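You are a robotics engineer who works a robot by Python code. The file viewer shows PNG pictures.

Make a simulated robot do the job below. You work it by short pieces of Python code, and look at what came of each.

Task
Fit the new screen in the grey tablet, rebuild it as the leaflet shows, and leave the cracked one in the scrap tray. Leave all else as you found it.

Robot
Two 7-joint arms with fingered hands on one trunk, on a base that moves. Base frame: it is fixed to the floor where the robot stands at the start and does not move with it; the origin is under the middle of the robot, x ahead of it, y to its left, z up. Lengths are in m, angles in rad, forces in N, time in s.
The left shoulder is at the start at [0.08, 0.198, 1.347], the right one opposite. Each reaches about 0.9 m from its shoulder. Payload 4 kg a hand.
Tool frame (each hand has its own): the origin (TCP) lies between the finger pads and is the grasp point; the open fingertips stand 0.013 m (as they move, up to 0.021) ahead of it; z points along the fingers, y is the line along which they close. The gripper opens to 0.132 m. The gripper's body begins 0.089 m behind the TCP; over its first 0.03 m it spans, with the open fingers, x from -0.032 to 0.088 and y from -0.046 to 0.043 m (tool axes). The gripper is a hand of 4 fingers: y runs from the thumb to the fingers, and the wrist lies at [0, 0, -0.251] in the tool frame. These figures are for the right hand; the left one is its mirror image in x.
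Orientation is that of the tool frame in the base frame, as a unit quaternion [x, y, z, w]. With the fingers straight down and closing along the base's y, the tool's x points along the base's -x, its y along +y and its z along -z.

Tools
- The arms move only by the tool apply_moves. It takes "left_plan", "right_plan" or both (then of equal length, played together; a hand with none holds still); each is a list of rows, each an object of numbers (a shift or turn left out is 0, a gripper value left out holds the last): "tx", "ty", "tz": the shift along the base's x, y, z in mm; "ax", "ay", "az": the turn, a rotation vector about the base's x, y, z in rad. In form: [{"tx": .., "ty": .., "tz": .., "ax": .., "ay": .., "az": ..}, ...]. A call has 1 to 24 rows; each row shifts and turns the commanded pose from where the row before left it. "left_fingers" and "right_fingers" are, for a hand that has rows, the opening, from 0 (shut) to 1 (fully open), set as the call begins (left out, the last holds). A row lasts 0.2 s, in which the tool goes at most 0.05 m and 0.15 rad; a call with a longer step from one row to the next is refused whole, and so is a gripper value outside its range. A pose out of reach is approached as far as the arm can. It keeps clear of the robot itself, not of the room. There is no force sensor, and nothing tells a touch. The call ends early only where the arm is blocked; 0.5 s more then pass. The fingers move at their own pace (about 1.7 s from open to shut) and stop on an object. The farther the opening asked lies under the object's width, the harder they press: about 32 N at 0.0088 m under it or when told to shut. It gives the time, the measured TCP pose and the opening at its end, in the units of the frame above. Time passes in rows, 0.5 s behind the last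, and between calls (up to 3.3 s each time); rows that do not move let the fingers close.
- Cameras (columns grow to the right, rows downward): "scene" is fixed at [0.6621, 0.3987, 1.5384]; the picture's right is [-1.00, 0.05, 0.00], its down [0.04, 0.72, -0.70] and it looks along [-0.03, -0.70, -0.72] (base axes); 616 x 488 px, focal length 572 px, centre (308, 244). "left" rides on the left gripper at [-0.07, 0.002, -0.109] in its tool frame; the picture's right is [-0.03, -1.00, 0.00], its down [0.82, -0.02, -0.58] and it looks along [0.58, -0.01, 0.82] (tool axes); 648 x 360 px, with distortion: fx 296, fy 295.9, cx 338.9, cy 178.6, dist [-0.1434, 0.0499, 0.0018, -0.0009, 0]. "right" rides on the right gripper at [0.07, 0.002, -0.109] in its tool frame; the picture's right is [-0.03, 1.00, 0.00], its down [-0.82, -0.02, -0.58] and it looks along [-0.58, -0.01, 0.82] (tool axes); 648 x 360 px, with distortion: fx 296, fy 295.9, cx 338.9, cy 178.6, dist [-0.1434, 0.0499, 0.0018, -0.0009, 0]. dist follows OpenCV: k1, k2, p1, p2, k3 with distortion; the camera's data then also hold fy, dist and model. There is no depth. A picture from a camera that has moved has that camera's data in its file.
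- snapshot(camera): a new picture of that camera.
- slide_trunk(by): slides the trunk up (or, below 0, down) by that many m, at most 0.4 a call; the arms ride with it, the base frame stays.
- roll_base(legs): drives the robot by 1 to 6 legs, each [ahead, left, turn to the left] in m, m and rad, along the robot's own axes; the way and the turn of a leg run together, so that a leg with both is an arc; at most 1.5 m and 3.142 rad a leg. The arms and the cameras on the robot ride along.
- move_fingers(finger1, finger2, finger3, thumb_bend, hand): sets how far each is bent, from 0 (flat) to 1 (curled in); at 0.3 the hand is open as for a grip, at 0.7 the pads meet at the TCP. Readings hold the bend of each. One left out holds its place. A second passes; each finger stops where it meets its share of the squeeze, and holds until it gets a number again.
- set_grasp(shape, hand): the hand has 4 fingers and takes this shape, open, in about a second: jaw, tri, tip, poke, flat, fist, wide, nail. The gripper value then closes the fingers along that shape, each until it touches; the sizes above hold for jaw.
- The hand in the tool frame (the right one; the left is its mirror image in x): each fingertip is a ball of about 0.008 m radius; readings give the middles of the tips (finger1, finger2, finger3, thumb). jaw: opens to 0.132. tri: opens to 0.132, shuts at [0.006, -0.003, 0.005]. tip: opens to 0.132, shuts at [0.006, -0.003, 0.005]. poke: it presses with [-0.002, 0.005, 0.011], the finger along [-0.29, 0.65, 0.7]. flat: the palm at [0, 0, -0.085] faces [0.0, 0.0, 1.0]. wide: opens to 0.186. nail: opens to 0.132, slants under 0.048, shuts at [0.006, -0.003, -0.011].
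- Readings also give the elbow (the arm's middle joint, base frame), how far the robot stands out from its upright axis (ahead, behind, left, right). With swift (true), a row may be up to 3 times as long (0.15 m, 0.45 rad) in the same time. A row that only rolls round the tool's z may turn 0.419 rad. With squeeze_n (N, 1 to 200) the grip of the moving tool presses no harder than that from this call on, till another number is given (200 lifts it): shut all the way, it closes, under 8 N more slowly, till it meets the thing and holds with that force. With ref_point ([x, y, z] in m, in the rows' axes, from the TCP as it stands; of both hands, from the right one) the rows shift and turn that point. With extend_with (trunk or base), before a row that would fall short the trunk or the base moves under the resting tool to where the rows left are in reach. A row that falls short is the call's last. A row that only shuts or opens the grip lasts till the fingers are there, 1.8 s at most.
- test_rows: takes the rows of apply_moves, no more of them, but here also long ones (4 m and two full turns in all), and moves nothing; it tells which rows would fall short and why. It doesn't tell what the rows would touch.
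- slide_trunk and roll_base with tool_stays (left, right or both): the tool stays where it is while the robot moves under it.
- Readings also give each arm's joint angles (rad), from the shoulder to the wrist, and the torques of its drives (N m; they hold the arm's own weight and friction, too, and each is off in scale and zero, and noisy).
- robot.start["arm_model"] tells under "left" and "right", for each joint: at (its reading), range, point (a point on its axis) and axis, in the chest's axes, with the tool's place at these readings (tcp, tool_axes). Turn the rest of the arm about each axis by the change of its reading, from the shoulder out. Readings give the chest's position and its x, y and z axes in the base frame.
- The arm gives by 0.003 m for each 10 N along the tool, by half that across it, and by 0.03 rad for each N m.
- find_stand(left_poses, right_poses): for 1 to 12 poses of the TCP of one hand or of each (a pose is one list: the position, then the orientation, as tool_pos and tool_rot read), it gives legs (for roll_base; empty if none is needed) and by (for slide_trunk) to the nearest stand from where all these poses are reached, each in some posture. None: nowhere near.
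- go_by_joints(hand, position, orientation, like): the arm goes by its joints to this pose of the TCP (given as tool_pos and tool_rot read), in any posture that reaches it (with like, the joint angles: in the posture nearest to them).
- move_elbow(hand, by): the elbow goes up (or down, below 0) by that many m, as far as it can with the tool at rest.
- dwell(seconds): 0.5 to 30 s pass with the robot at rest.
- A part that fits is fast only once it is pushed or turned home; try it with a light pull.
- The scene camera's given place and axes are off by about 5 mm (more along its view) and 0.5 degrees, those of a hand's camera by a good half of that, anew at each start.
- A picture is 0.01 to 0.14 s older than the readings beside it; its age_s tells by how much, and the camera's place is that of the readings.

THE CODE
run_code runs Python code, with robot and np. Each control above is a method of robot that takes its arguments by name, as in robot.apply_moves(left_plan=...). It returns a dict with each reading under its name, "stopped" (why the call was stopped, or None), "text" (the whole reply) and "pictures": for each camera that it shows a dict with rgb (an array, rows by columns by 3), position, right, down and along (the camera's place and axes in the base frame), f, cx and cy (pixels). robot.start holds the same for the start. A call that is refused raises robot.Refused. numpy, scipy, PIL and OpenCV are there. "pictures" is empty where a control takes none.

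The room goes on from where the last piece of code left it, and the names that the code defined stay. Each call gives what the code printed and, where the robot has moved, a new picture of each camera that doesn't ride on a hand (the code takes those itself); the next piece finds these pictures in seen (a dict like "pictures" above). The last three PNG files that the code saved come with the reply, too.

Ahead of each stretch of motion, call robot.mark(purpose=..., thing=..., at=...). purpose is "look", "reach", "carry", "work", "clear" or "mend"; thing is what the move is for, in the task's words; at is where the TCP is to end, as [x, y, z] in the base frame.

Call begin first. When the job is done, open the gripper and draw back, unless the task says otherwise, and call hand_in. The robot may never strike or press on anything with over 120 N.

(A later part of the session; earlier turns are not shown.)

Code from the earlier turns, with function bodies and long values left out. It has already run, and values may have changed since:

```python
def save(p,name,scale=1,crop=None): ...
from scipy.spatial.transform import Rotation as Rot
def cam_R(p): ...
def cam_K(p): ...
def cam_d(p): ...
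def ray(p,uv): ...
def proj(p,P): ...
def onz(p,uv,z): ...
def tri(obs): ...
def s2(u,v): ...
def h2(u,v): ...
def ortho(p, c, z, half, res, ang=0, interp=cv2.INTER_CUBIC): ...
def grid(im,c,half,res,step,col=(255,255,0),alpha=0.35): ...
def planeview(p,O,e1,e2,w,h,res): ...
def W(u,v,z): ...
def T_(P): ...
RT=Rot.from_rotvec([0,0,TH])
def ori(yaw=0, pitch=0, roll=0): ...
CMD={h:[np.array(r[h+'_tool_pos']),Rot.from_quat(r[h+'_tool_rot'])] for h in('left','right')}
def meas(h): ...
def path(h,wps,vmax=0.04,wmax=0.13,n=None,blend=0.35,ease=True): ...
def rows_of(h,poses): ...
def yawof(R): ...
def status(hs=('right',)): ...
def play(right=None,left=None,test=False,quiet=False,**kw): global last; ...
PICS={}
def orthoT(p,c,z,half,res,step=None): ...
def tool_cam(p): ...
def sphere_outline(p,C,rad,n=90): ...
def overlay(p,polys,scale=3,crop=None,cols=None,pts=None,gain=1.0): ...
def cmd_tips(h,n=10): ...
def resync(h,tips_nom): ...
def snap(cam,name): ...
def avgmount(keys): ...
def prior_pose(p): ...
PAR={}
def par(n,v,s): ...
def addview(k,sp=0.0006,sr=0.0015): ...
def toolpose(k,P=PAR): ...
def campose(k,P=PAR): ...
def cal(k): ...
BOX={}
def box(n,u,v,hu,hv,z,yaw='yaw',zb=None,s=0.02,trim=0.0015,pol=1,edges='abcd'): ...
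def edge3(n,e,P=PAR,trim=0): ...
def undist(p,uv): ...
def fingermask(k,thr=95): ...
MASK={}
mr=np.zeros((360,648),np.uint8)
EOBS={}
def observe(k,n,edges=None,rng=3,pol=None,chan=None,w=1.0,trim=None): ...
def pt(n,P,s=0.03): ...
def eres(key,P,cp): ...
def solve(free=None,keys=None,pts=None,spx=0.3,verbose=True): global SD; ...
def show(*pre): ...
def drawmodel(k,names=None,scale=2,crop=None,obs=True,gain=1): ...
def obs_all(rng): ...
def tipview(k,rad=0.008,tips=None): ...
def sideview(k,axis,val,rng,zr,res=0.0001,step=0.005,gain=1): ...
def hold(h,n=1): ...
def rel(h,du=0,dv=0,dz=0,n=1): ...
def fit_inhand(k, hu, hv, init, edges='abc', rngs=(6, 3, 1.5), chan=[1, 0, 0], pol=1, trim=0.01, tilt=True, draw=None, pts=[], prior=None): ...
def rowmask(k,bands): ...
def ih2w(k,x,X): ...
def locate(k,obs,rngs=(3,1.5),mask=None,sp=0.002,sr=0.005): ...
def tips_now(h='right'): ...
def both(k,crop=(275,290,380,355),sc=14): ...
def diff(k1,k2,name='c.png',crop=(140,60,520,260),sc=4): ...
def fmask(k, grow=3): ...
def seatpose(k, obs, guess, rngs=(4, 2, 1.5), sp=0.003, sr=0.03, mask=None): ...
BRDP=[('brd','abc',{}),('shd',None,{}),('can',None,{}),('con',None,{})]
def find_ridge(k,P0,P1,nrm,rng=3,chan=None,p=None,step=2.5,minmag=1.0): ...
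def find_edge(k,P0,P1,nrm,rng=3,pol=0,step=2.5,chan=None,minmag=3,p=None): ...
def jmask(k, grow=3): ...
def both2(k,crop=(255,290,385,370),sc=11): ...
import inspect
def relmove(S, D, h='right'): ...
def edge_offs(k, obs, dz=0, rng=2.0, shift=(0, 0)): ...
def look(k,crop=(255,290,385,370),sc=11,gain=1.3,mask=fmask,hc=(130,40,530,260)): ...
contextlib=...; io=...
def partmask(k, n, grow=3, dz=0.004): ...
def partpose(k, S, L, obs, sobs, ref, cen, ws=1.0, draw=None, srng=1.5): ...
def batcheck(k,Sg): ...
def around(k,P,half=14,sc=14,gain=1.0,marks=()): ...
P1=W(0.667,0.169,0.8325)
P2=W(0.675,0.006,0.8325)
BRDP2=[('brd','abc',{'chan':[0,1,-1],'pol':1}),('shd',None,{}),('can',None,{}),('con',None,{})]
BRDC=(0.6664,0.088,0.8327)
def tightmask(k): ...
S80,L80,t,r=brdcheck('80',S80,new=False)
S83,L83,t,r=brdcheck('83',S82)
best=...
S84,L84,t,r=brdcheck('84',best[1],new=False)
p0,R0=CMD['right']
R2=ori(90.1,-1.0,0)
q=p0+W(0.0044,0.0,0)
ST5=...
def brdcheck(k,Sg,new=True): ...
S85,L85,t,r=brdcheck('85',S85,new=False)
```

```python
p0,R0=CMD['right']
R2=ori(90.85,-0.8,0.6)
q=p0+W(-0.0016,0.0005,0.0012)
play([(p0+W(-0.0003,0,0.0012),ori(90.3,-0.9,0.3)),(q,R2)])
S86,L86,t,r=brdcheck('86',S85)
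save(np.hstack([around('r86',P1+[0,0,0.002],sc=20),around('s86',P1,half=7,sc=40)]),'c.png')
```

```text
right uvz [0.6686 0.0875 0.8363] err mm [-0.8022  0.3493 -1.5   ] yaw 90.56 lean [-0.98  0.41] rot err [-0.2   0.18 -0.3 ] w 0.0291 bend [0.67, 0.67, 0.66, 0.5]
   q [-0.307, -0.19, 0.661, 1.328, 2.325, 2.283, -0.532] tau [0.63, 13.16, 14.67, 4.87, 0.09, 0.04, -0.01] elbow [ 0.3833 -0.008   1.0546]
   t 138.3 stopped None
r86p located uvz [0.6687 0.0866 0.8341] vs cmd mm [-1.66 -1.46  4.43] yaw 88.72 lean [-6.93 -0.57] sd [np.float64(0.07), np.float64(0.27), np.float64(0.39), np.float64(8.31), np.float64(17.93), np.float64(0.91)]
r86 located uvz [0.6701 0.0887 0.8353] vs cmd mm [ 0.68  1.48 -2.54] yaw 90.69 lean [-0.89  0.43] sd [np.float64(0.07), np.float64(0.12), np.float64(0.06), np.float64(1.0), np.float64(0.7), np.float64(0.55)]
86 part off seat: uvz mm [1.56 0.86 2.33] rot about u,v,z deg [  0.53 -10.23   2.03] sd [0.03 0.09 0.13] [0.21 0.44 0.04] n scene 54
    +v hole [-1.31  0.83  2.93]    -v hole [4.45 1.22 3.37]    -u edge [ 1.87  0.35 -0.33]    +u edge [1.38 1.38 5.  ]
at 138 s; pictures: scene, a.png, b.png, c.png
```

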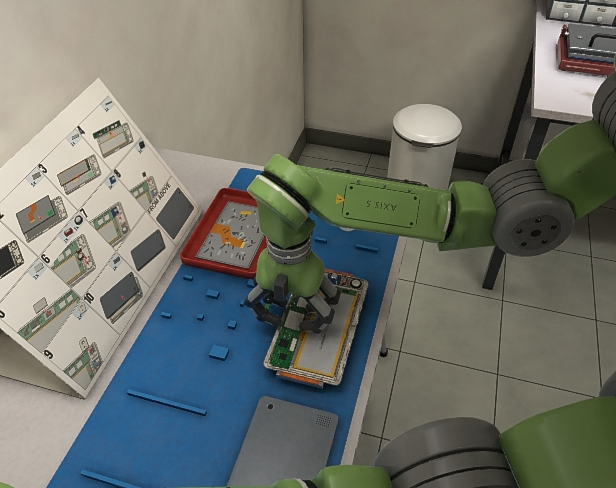

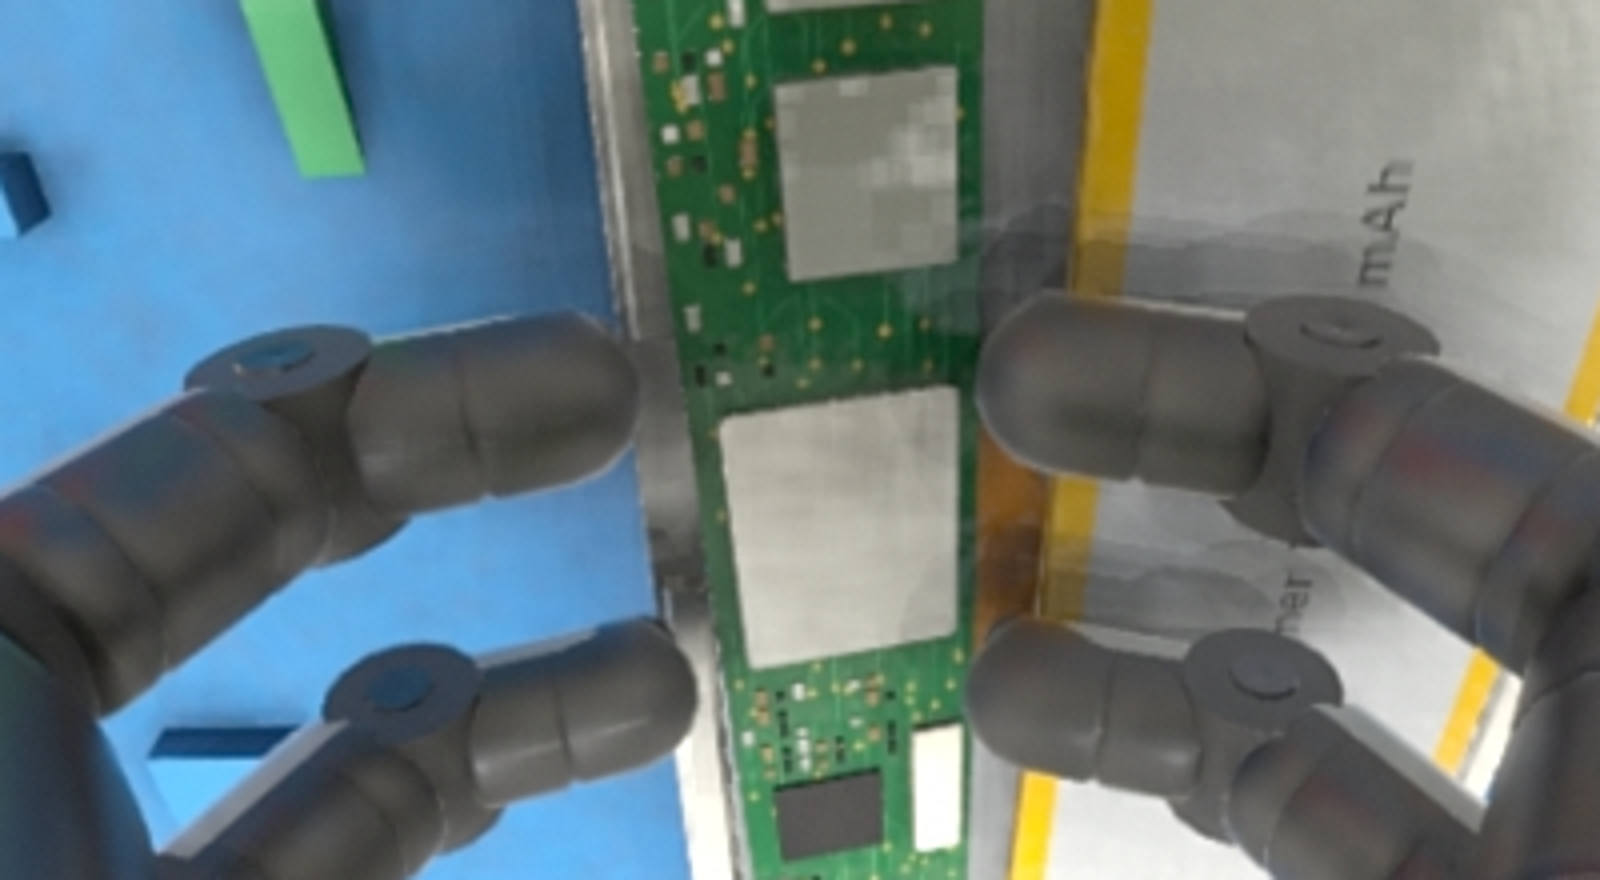

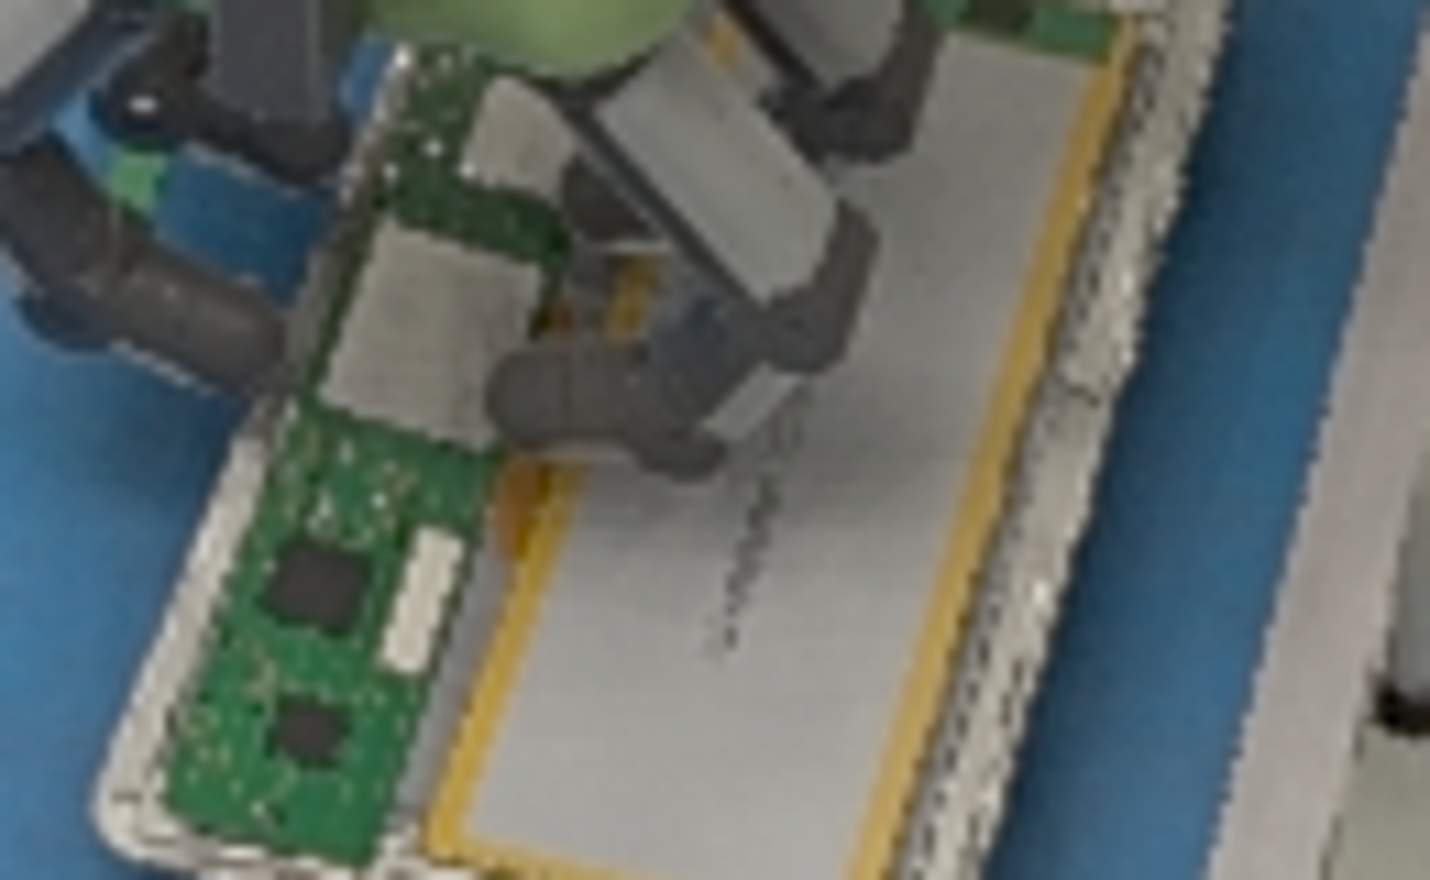

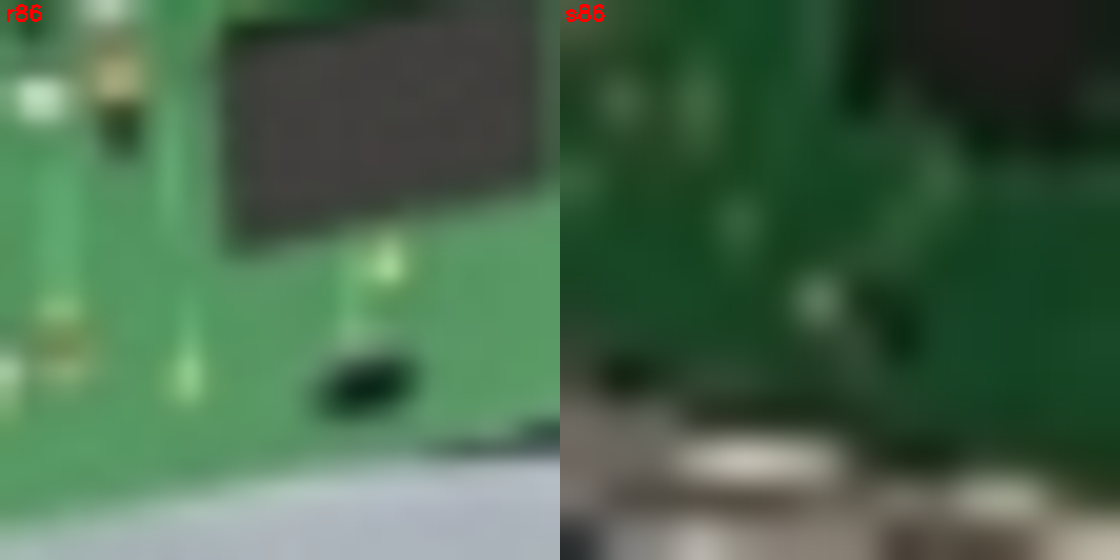

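```python
S86,L86,t,r=brdcheck('86',(S86[0],ori(88.7,-10,0)),new=False)
save(drawmodel('r86p',['brd','shd','can','con'],scale=3,crop=(130,0,530,330)),'a.png')
save(np.hstack([orthoT(cal('r11'),(0.66,0.0),0.8327,0.04,0.0001,0.005),orthoT(cal('s41'),(0.66,0.18),0.829,0.04,0.0001,0.005)]),'b.png')
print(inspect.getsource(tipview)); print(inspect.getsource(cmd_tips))
```

```text
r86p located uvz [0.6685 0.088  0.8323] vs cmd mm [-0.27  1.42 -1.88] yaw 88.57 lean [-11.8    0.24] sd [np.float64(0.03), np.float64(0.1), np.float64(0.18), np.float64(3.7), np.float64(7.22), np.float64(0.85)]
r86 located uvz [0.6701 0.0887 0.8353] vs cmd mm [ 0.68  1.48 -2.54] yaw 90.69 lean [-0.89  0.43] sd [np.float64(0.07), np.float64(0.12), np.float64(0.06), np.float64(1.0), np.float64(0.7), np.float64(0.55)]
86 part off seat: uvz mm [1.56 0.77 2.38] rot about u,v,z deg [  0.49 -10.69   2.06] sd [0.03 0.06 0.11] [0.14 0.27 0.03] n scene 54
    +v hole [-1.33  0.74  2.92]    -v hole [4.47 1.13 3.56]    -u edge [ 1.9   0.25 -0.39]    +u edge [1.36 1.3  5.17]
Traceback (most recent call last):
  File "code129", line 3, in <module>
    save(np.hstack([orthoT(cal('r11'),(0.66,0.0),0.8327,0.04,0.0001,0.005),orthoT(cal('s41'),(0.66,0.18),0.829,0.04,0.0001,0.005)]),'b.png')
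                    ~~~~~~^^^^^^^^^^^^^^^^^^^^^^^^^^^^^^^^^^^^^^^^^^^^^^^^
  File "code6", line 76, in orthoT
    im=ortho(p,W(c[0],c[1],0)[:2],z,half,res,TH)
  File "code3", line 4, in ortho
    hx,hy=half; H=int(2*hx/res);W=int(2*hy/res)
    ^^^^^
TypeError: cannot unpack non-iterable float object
at 138 s; pictures: a.png
```

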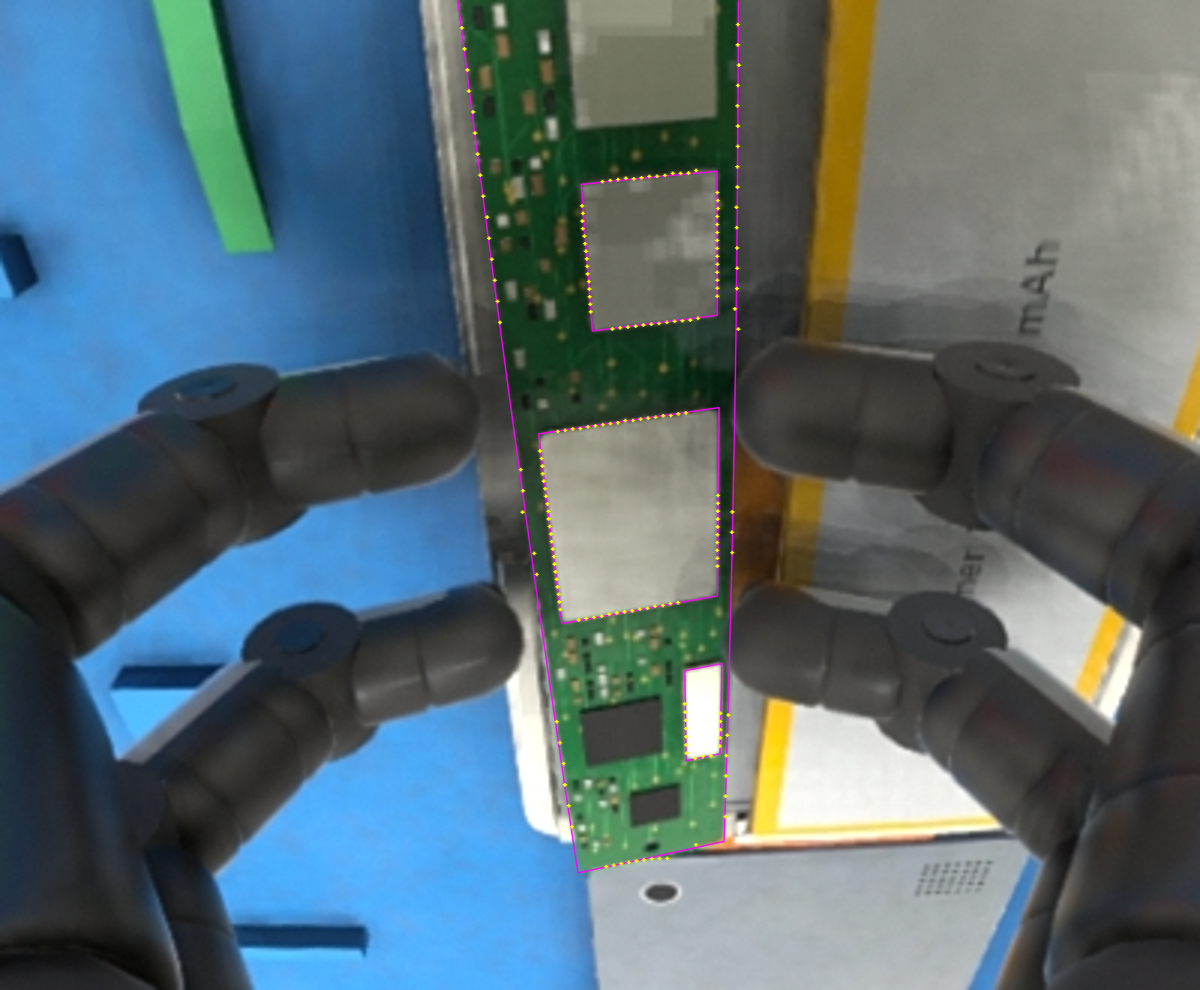

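```python
save(orthoT(cal('r11'),(0.66,0.0),0.8327,(0.04,0.04),0.00008,0.005),'a.png')
save(orthoT(cal('s41'),(0.66,0.175),0.829,(0.04,0.03),0.00008,0.005),'b.png')
save(overlay(PICS['r11'],[],2,gain=1.2),'c.png')
```

```text
at 138 s; pictures: a.png, b.png, c.png
```

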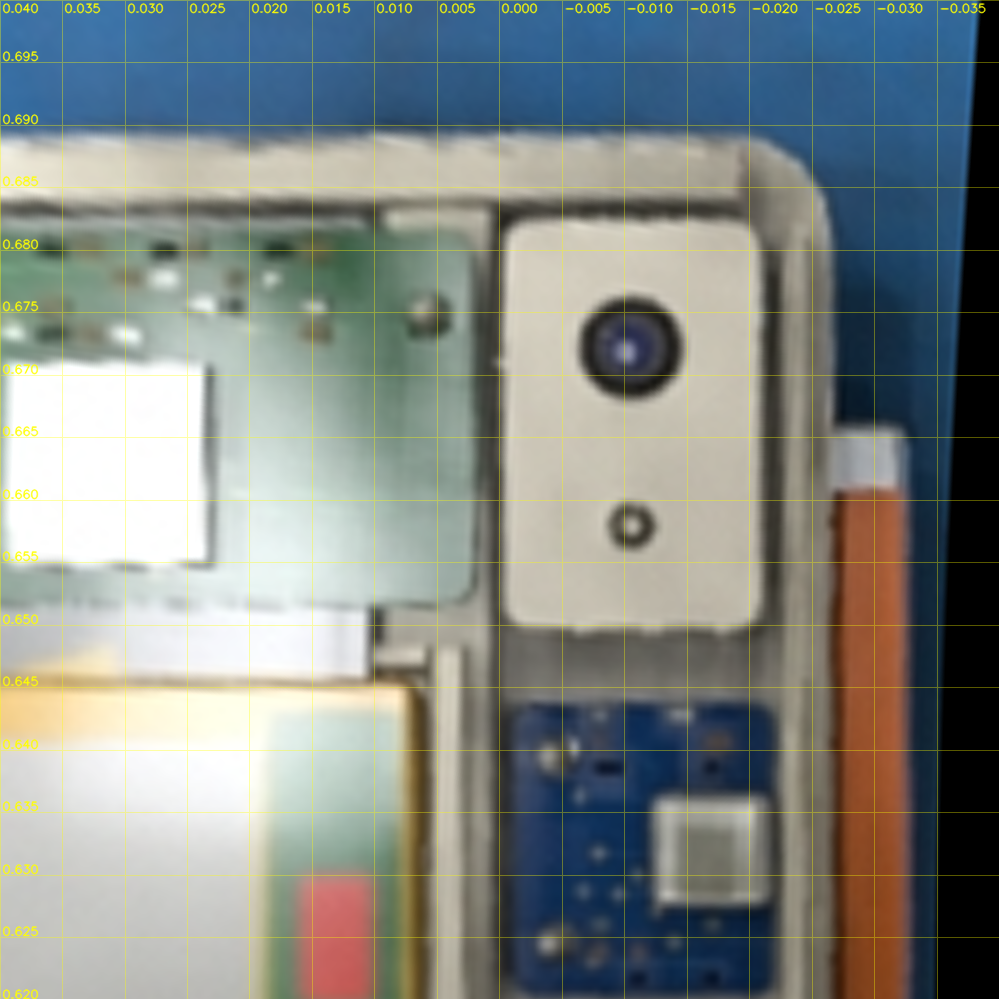

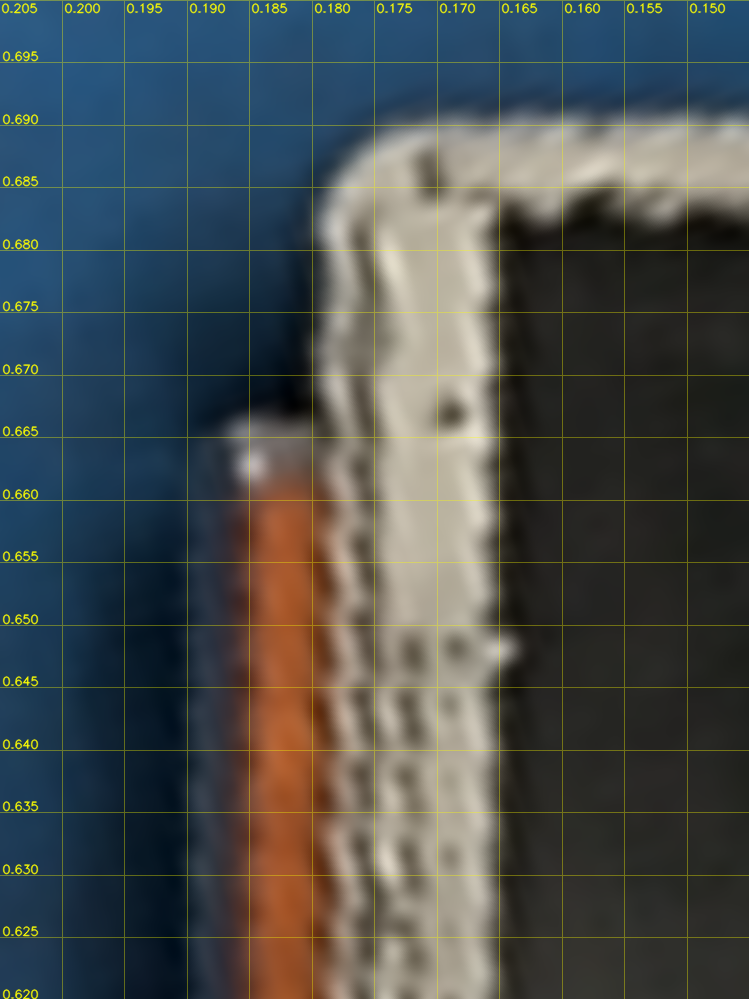

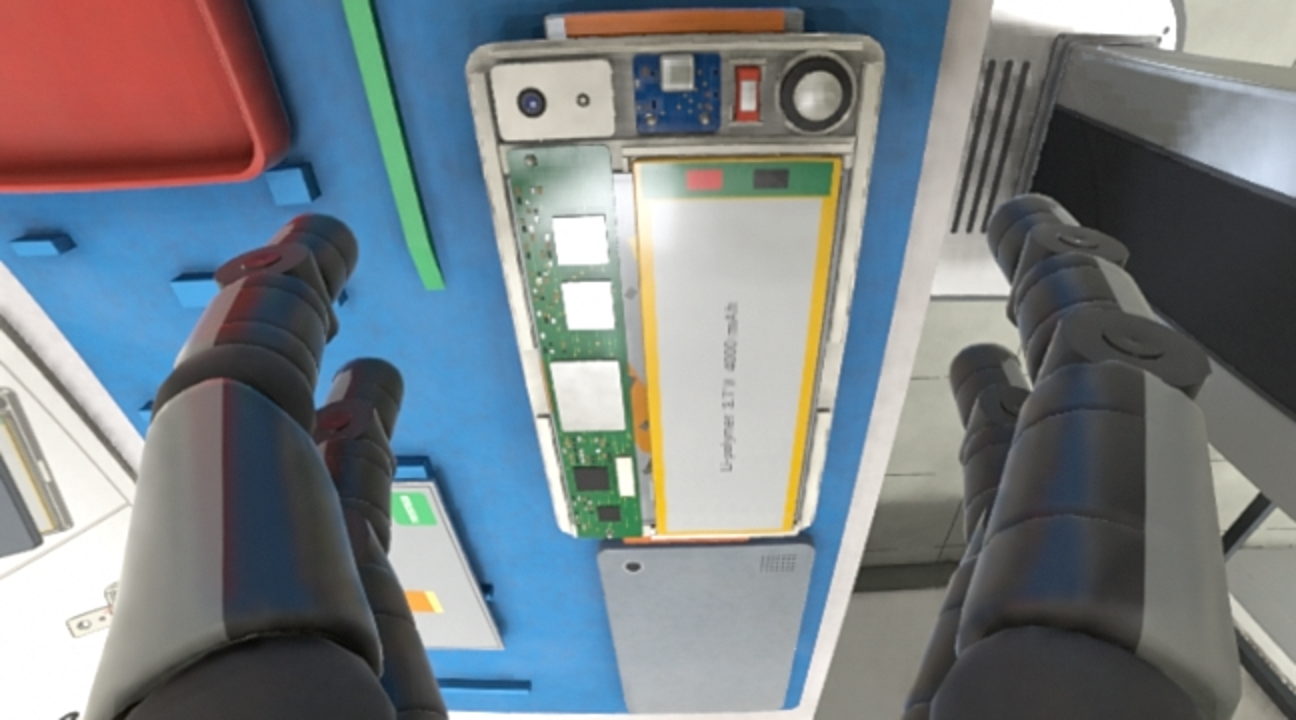

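```python
p0,R0=CMD['right'];u0=T_(p0)
R1=ori(90)
robot.mark(purpose='mend',thing='main board',at=list(W(0.601,0.2005,0.841)))
play([(p0+[0,0,0.008],R0),(W(u0[0]-0.003,u0[1]+0.006,0.862),R1)],quiet=True)
pl=path('right',[(W(0.605,0.195,0.868),R1),(W(0.600,0.2055,0.856),R1),(W(0.600,0.2055,0.8435),R1)],vmax=0.03)
print(len(pl))
play(pl,right_fingers=1.0)
def openmask(k):
    MASK[k]=mr.copy().astype(np.uint8) if isinstance(mr,np.ndarray) else None
p=snap('right','r87');addview('r87');openmask('r87');snap('scene','s87')
save(overlay(p,[],2,gain=1.2),'a.png')
save(overlay(PICS['s87'],[],9,(240,300,380,430),gain=1.4),'b.png')
print(tips_now()*1000)
```

```text
6
right uvz [0.599  0.2065 0.8418] err mm [-0.9854  0.9812 -1.7   ] yaw 90.08 lean [-0.07 -0.09] rot err [-0.09  0.07  0.08] w 0.132 bend [0.3, 0.3, 0.3, 0.3]
   q [-0.684, -0.199, 0.621, 1.41, 2.288, 2.316, -0.173] tau [0.44, 11.84, 14.36, 5.81, 0.09, -0.06, -0.02] elbow [0.3582 0.0131 1.0488]
   t 140.9 stopped None
[[ 17.9974  74.641    6.7   ]
 [-17.9921  74.6788   6.7   ]
 [-17.9436 -73.2664   5.6   ]
 [ 18.0787 -73.2098   5.6   ]]
at 141 s; pictures: scene, a.png, b.png
```

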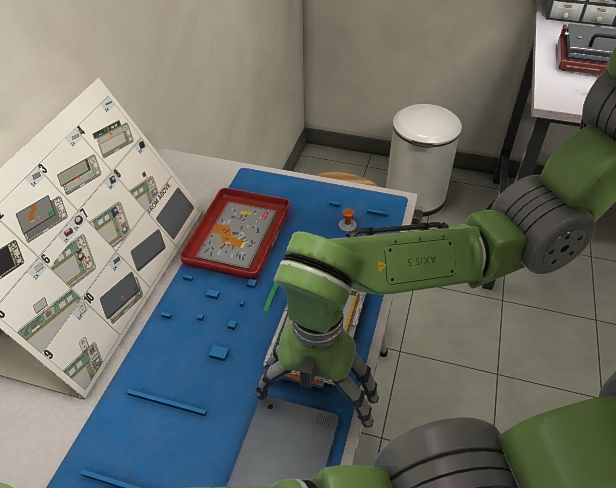

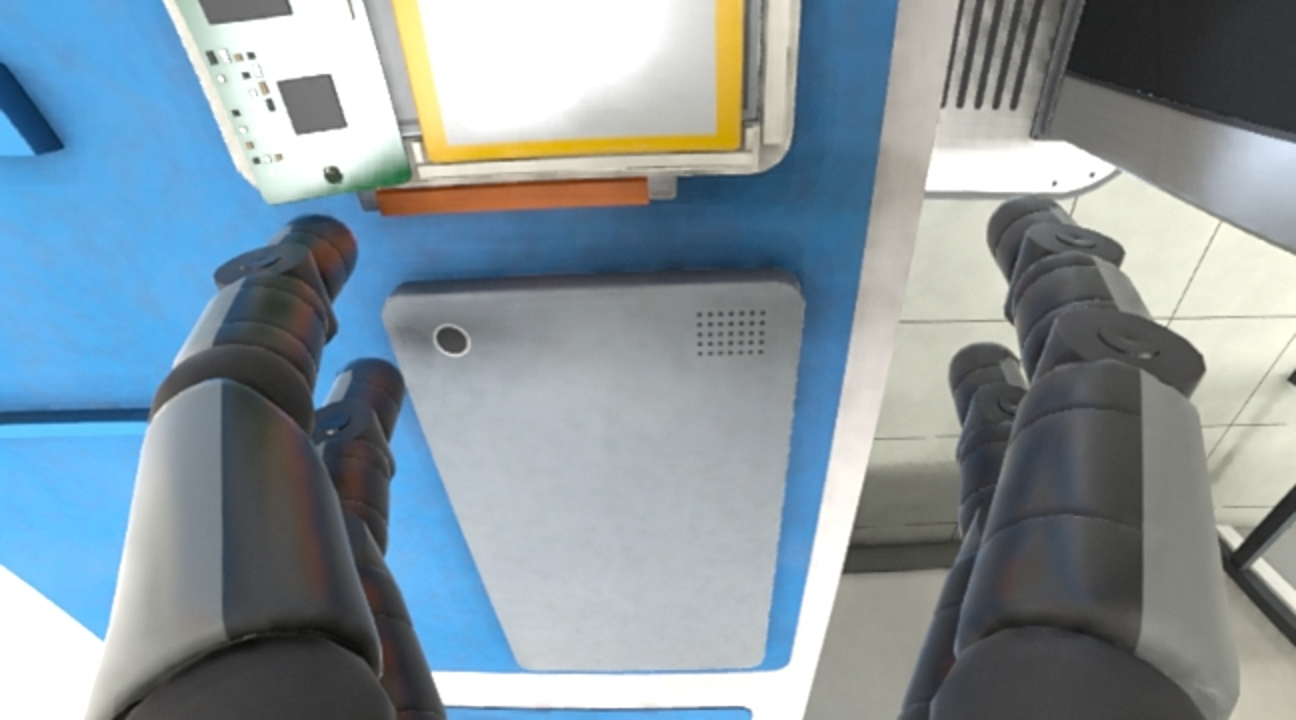

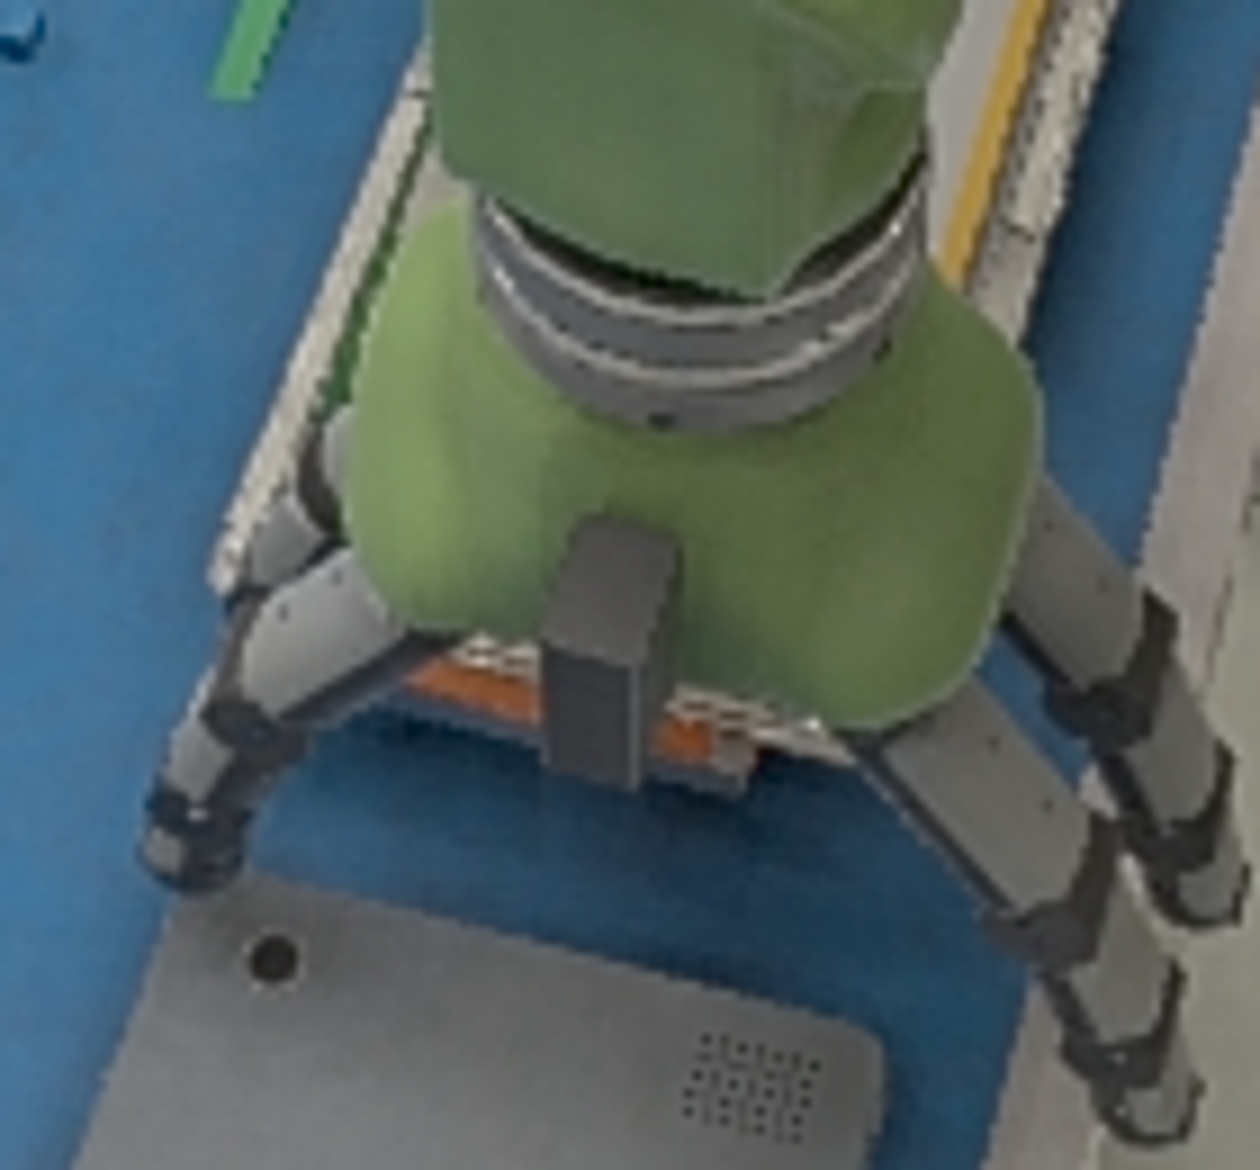

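```python
import inspect
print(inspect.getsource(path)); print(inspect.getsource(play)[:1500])
status()
L87=locate('r87',ST5,rngs=(5,3,1.5))
print(tips_now()*1e3)
print(BRDP, BRDP2)
print(BOX['brd'])
save(drawmodel('r87',['brd','frm','k4','k8','k5','bi2','bt2','cvp','mat'],3,(100,0,560,360),gain=1.3),'a.png')
save(overlay(PICS['r87'],[],3,(100,0,560,360),gain=1.3),'b.png')
```

```text
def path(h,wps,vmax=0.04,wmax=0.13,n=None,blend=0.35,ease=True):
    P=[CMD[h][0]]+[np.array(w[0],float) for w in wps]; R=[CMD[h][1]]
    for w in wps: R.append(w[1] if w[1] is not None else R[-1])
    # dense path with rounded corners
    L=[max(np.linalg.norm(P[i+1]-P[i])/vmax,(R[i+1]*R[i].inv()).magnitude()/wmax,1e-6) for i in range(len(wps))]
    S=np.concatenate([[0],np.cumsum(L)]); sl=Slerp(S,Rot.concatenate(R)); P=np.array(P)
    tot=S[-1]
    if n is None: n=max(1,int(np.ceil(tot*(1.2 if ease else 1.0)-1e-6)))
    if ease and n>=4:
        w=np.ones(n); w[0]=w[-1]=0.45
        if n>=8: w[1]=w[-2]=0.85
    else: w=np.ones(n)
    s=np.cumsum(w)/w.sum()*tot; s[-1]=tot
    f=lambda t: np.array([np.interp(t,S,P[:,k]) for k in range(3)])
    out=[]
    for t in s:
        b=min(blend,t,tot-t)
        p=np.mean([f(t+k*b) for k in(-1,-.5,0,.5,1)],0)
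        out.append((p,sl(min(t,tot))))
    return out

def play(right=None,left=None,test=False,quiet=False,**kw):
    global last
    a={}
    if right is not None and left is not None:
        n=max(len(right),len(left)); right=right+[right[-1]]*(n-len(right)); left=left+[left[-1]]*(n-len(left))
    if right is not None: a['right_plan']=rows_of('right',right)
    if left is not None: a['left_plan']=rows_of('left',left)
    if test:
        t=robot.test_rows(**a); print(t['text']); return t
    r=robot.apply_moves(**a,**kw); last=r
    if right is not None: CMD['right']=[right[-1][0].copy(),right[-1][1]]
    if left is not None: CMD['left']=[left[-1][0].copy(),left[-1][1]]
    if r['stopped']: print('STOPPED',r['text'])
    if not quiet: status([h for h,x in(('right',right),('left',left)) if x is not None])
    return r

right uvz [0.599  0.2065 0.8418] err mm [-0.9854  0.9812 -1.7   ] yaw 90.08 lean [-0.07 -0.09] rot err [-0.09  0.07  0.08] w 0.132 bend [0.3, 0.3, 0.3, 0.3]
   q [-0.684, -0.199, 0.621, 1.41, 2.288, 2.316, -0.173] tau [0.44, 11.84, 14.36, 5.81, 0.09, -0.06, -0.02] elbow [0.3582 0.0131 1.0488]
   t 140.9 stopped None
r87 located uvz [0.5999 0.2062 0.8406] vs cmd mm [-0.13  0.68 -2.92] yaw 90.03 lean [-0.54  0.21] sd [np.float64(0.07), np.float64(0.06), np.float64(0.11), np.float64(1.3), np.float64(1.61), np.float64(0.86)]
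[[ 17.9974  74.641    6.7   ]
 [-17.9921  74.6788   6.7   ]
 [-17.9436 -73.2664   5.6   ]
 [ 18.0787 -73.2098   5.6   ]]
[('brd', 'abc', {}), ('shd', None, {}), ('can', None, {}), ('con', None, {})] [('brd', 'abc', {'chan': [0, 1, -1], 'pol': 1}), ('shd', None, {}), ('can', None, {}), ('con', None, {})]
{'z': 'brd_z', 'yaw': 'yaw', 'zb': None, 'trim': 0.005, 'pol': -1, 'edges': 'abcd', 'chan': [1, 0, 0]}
at 141 s; pictures: scene, a.png, b.png
```

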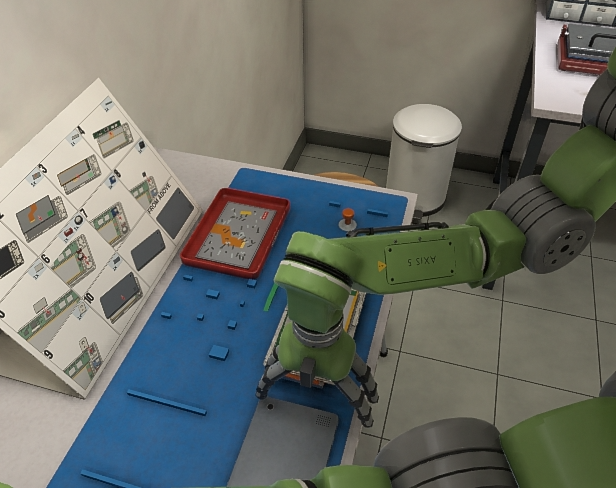

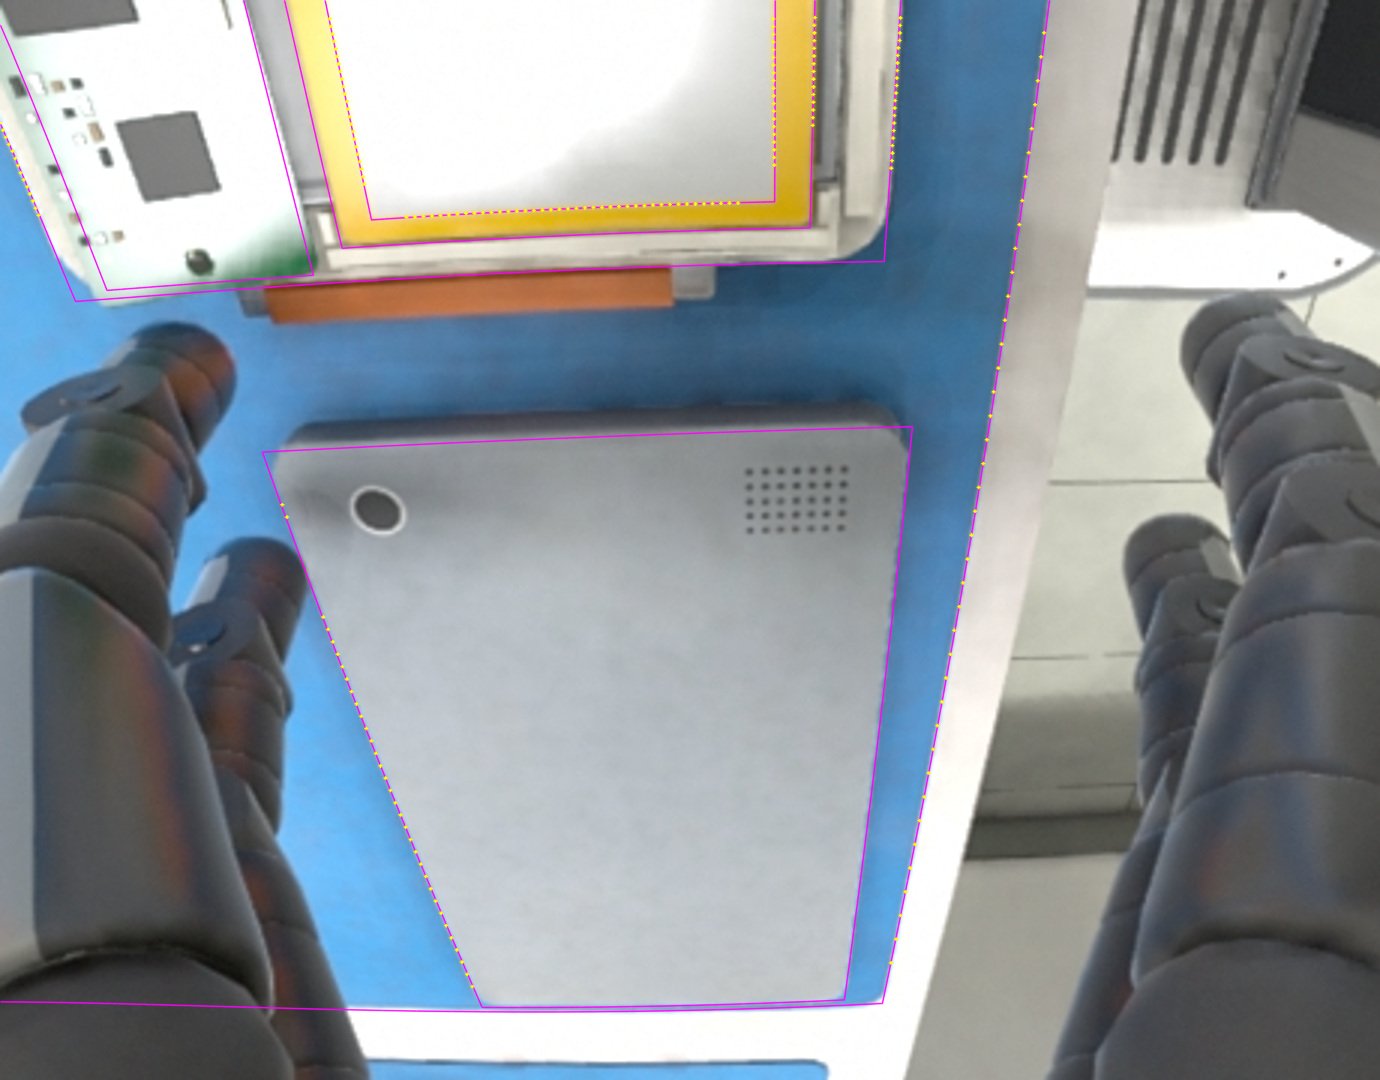

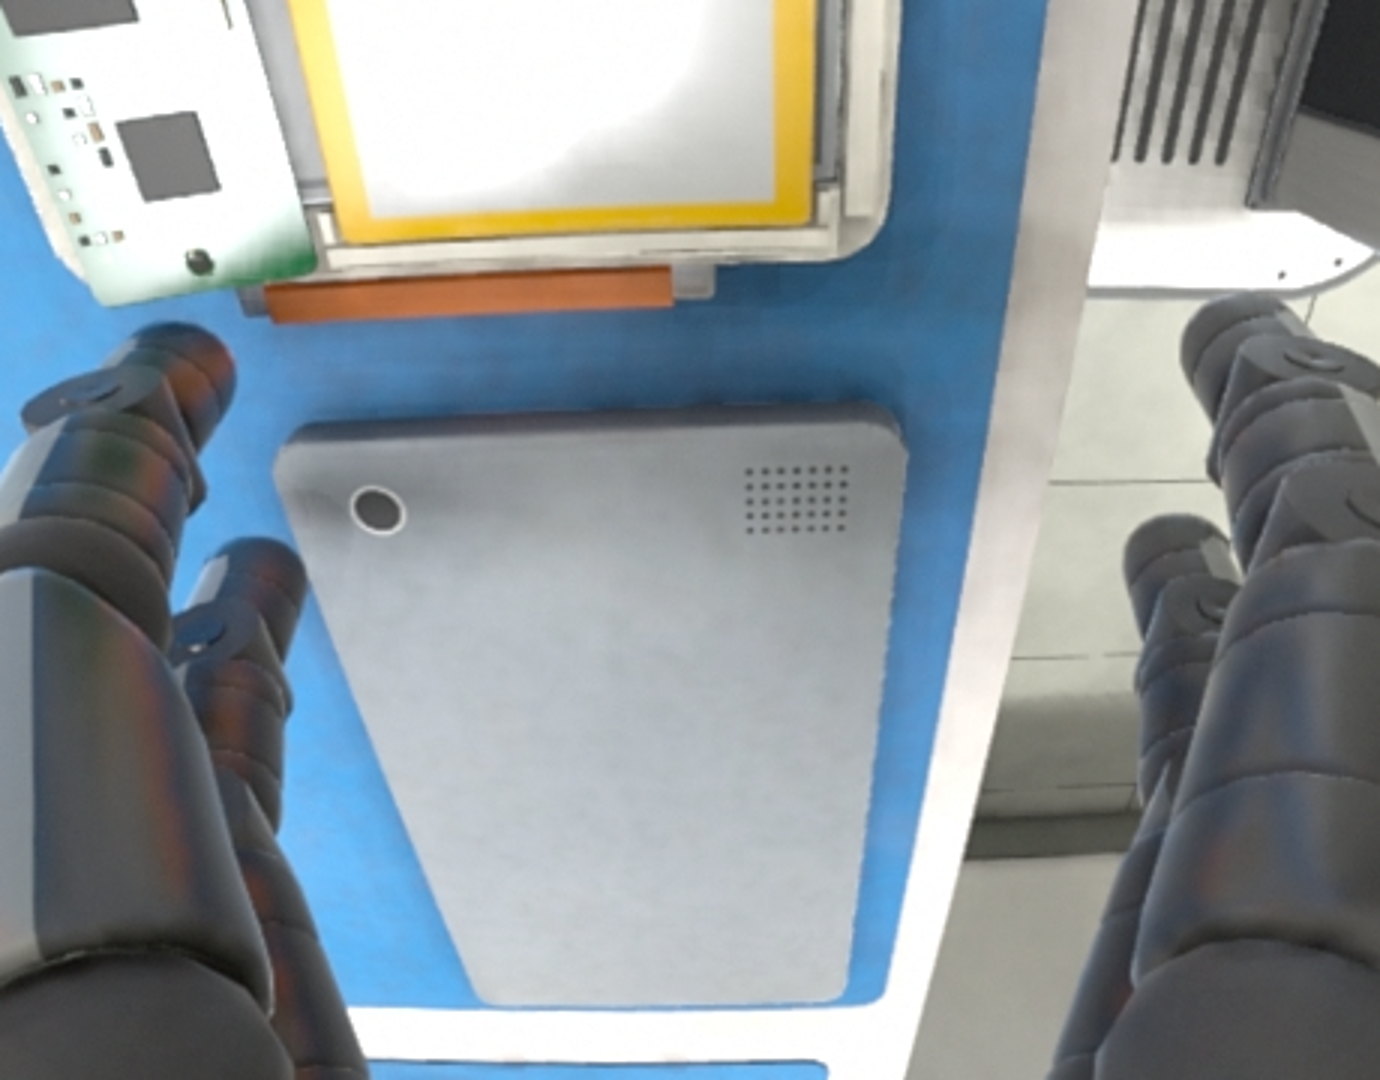

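```python
print(P1,T_(P1),P2,T_(P2))
p=cal('r87')
tv=tipview('r87',tips=tips_now())
save(overlay(p,tv,10,(110,50,230,160),gain=1.0),'a.png')
save(around('r87',P1,14,30),'b.png')
print([k for k in PICS if k[0]=='r' and k[-1]!='p'][-12:])
```

```text
[ 0.6855 -0.0598  0.8325] [0.667  0.169  0.8325] [ 0.6394 -0.2163  0.8325] [0.675  0.006  0.8325]
['r76', 'r77', 'r78', 'r79', 'r80', 'r81', 'r82', 'r83', 'r84', 'r85', 'r86', 'r87']
at 141 s; pictures: scene, a.png, b.png
```

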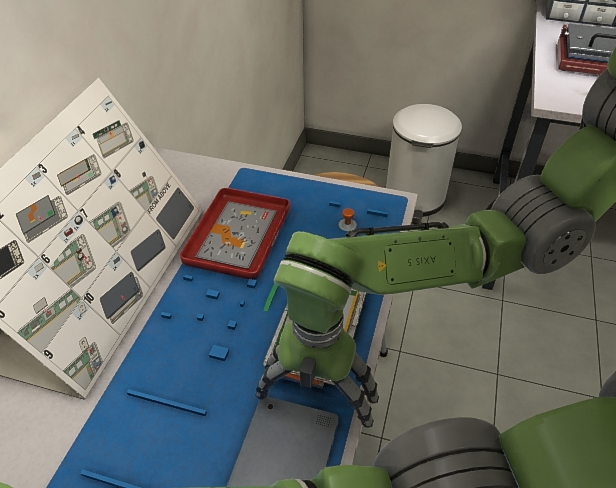

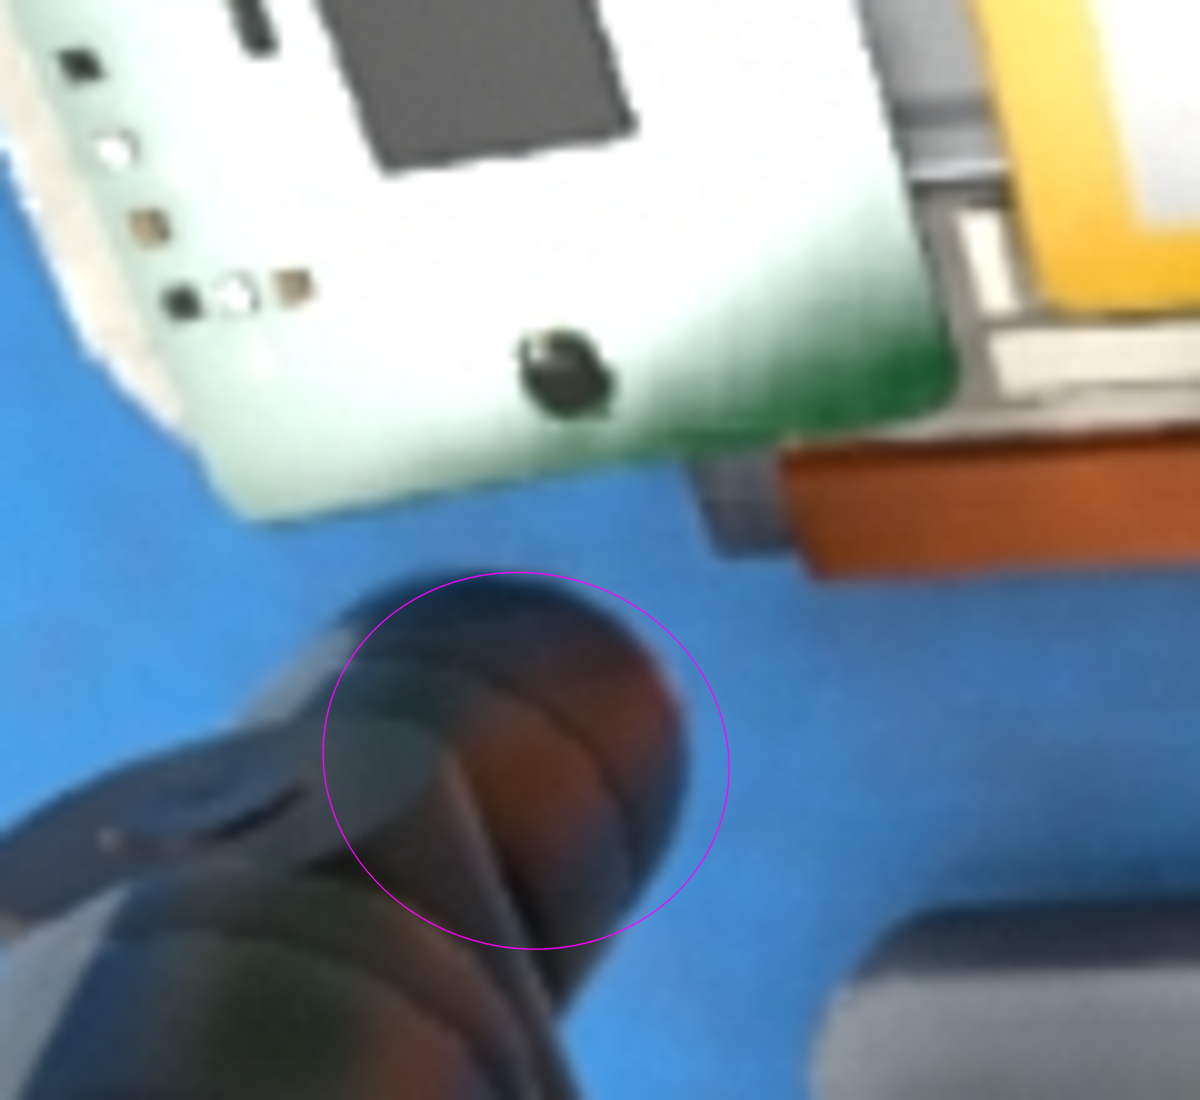

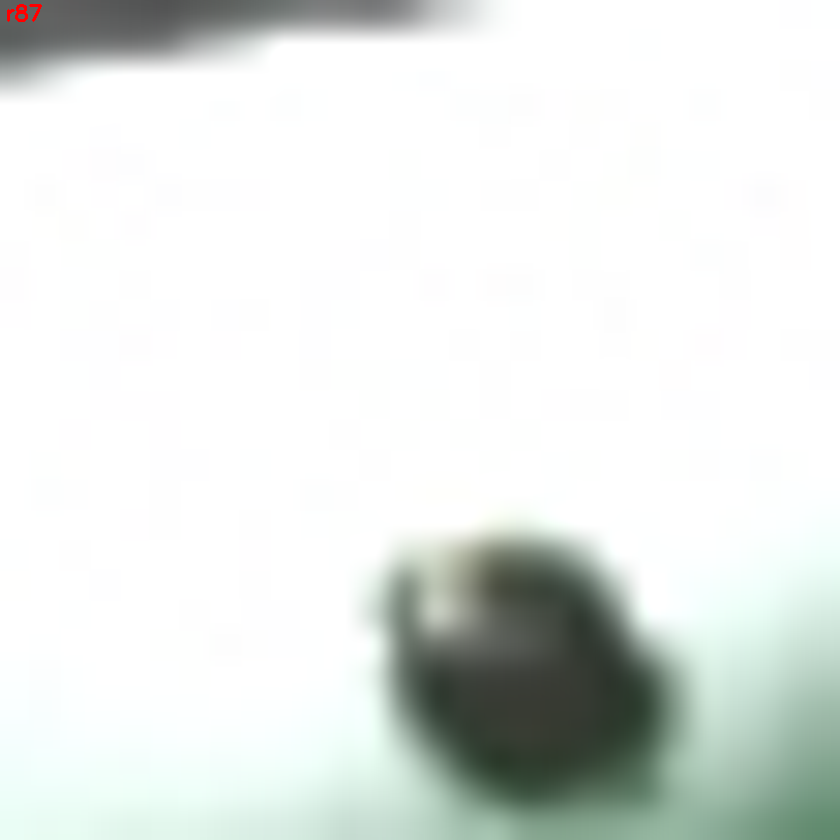

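```python
robot.mark(purpose='mend',thing='main board',at=[float(x) for x in W(0.6015,0.201,0.8435)])
play(rel('right',du=0.0003,dv=-0.003,n=2))
def look2(k):
    p=snap('right','r'+k);addview('r'+k);MASK['r'+k]=mr
    L=locate('r'+k,ST5,rngs=(5,3,1.5))
    return L
L88=look2('88')
save(overlay(cal('r88'),[],10,(110,50,230,160),gain=1.0),'a.png')
```

```text
right uvz [0.5984 0.2028 0.8407] err mm [-1.9     0.2728 -2.8   ] yaw 90.08 lean [-0.07 -0.09] rot err [-0.09  0.07  0.08] w 0.132 bend [0.3, 0.3, 0.3, 0.3]
   q [-0.675, -0.206, 0.625, 1.414, 2.288, 2.318, -0.183] tau [0.21, 13.02, 14.65, 4.92, -0.04, 0.0, -0.05] elbow [0.3587 0.0123 1.0471]
   t 141.7 stopped None
r88 located uvz [0.6002 0.203  0.841 ] vs cmd mm [-0.06  0.53 -2.54] yaw 90.03 lean [-0.55  0.25] sd [np.float64(0.07), np.float64(0.06), np.float64(0.1), np.float64(1.29), np.float64(1.59), np.float64(0.85)]
at 142 s; pictures: scene, a.png
```

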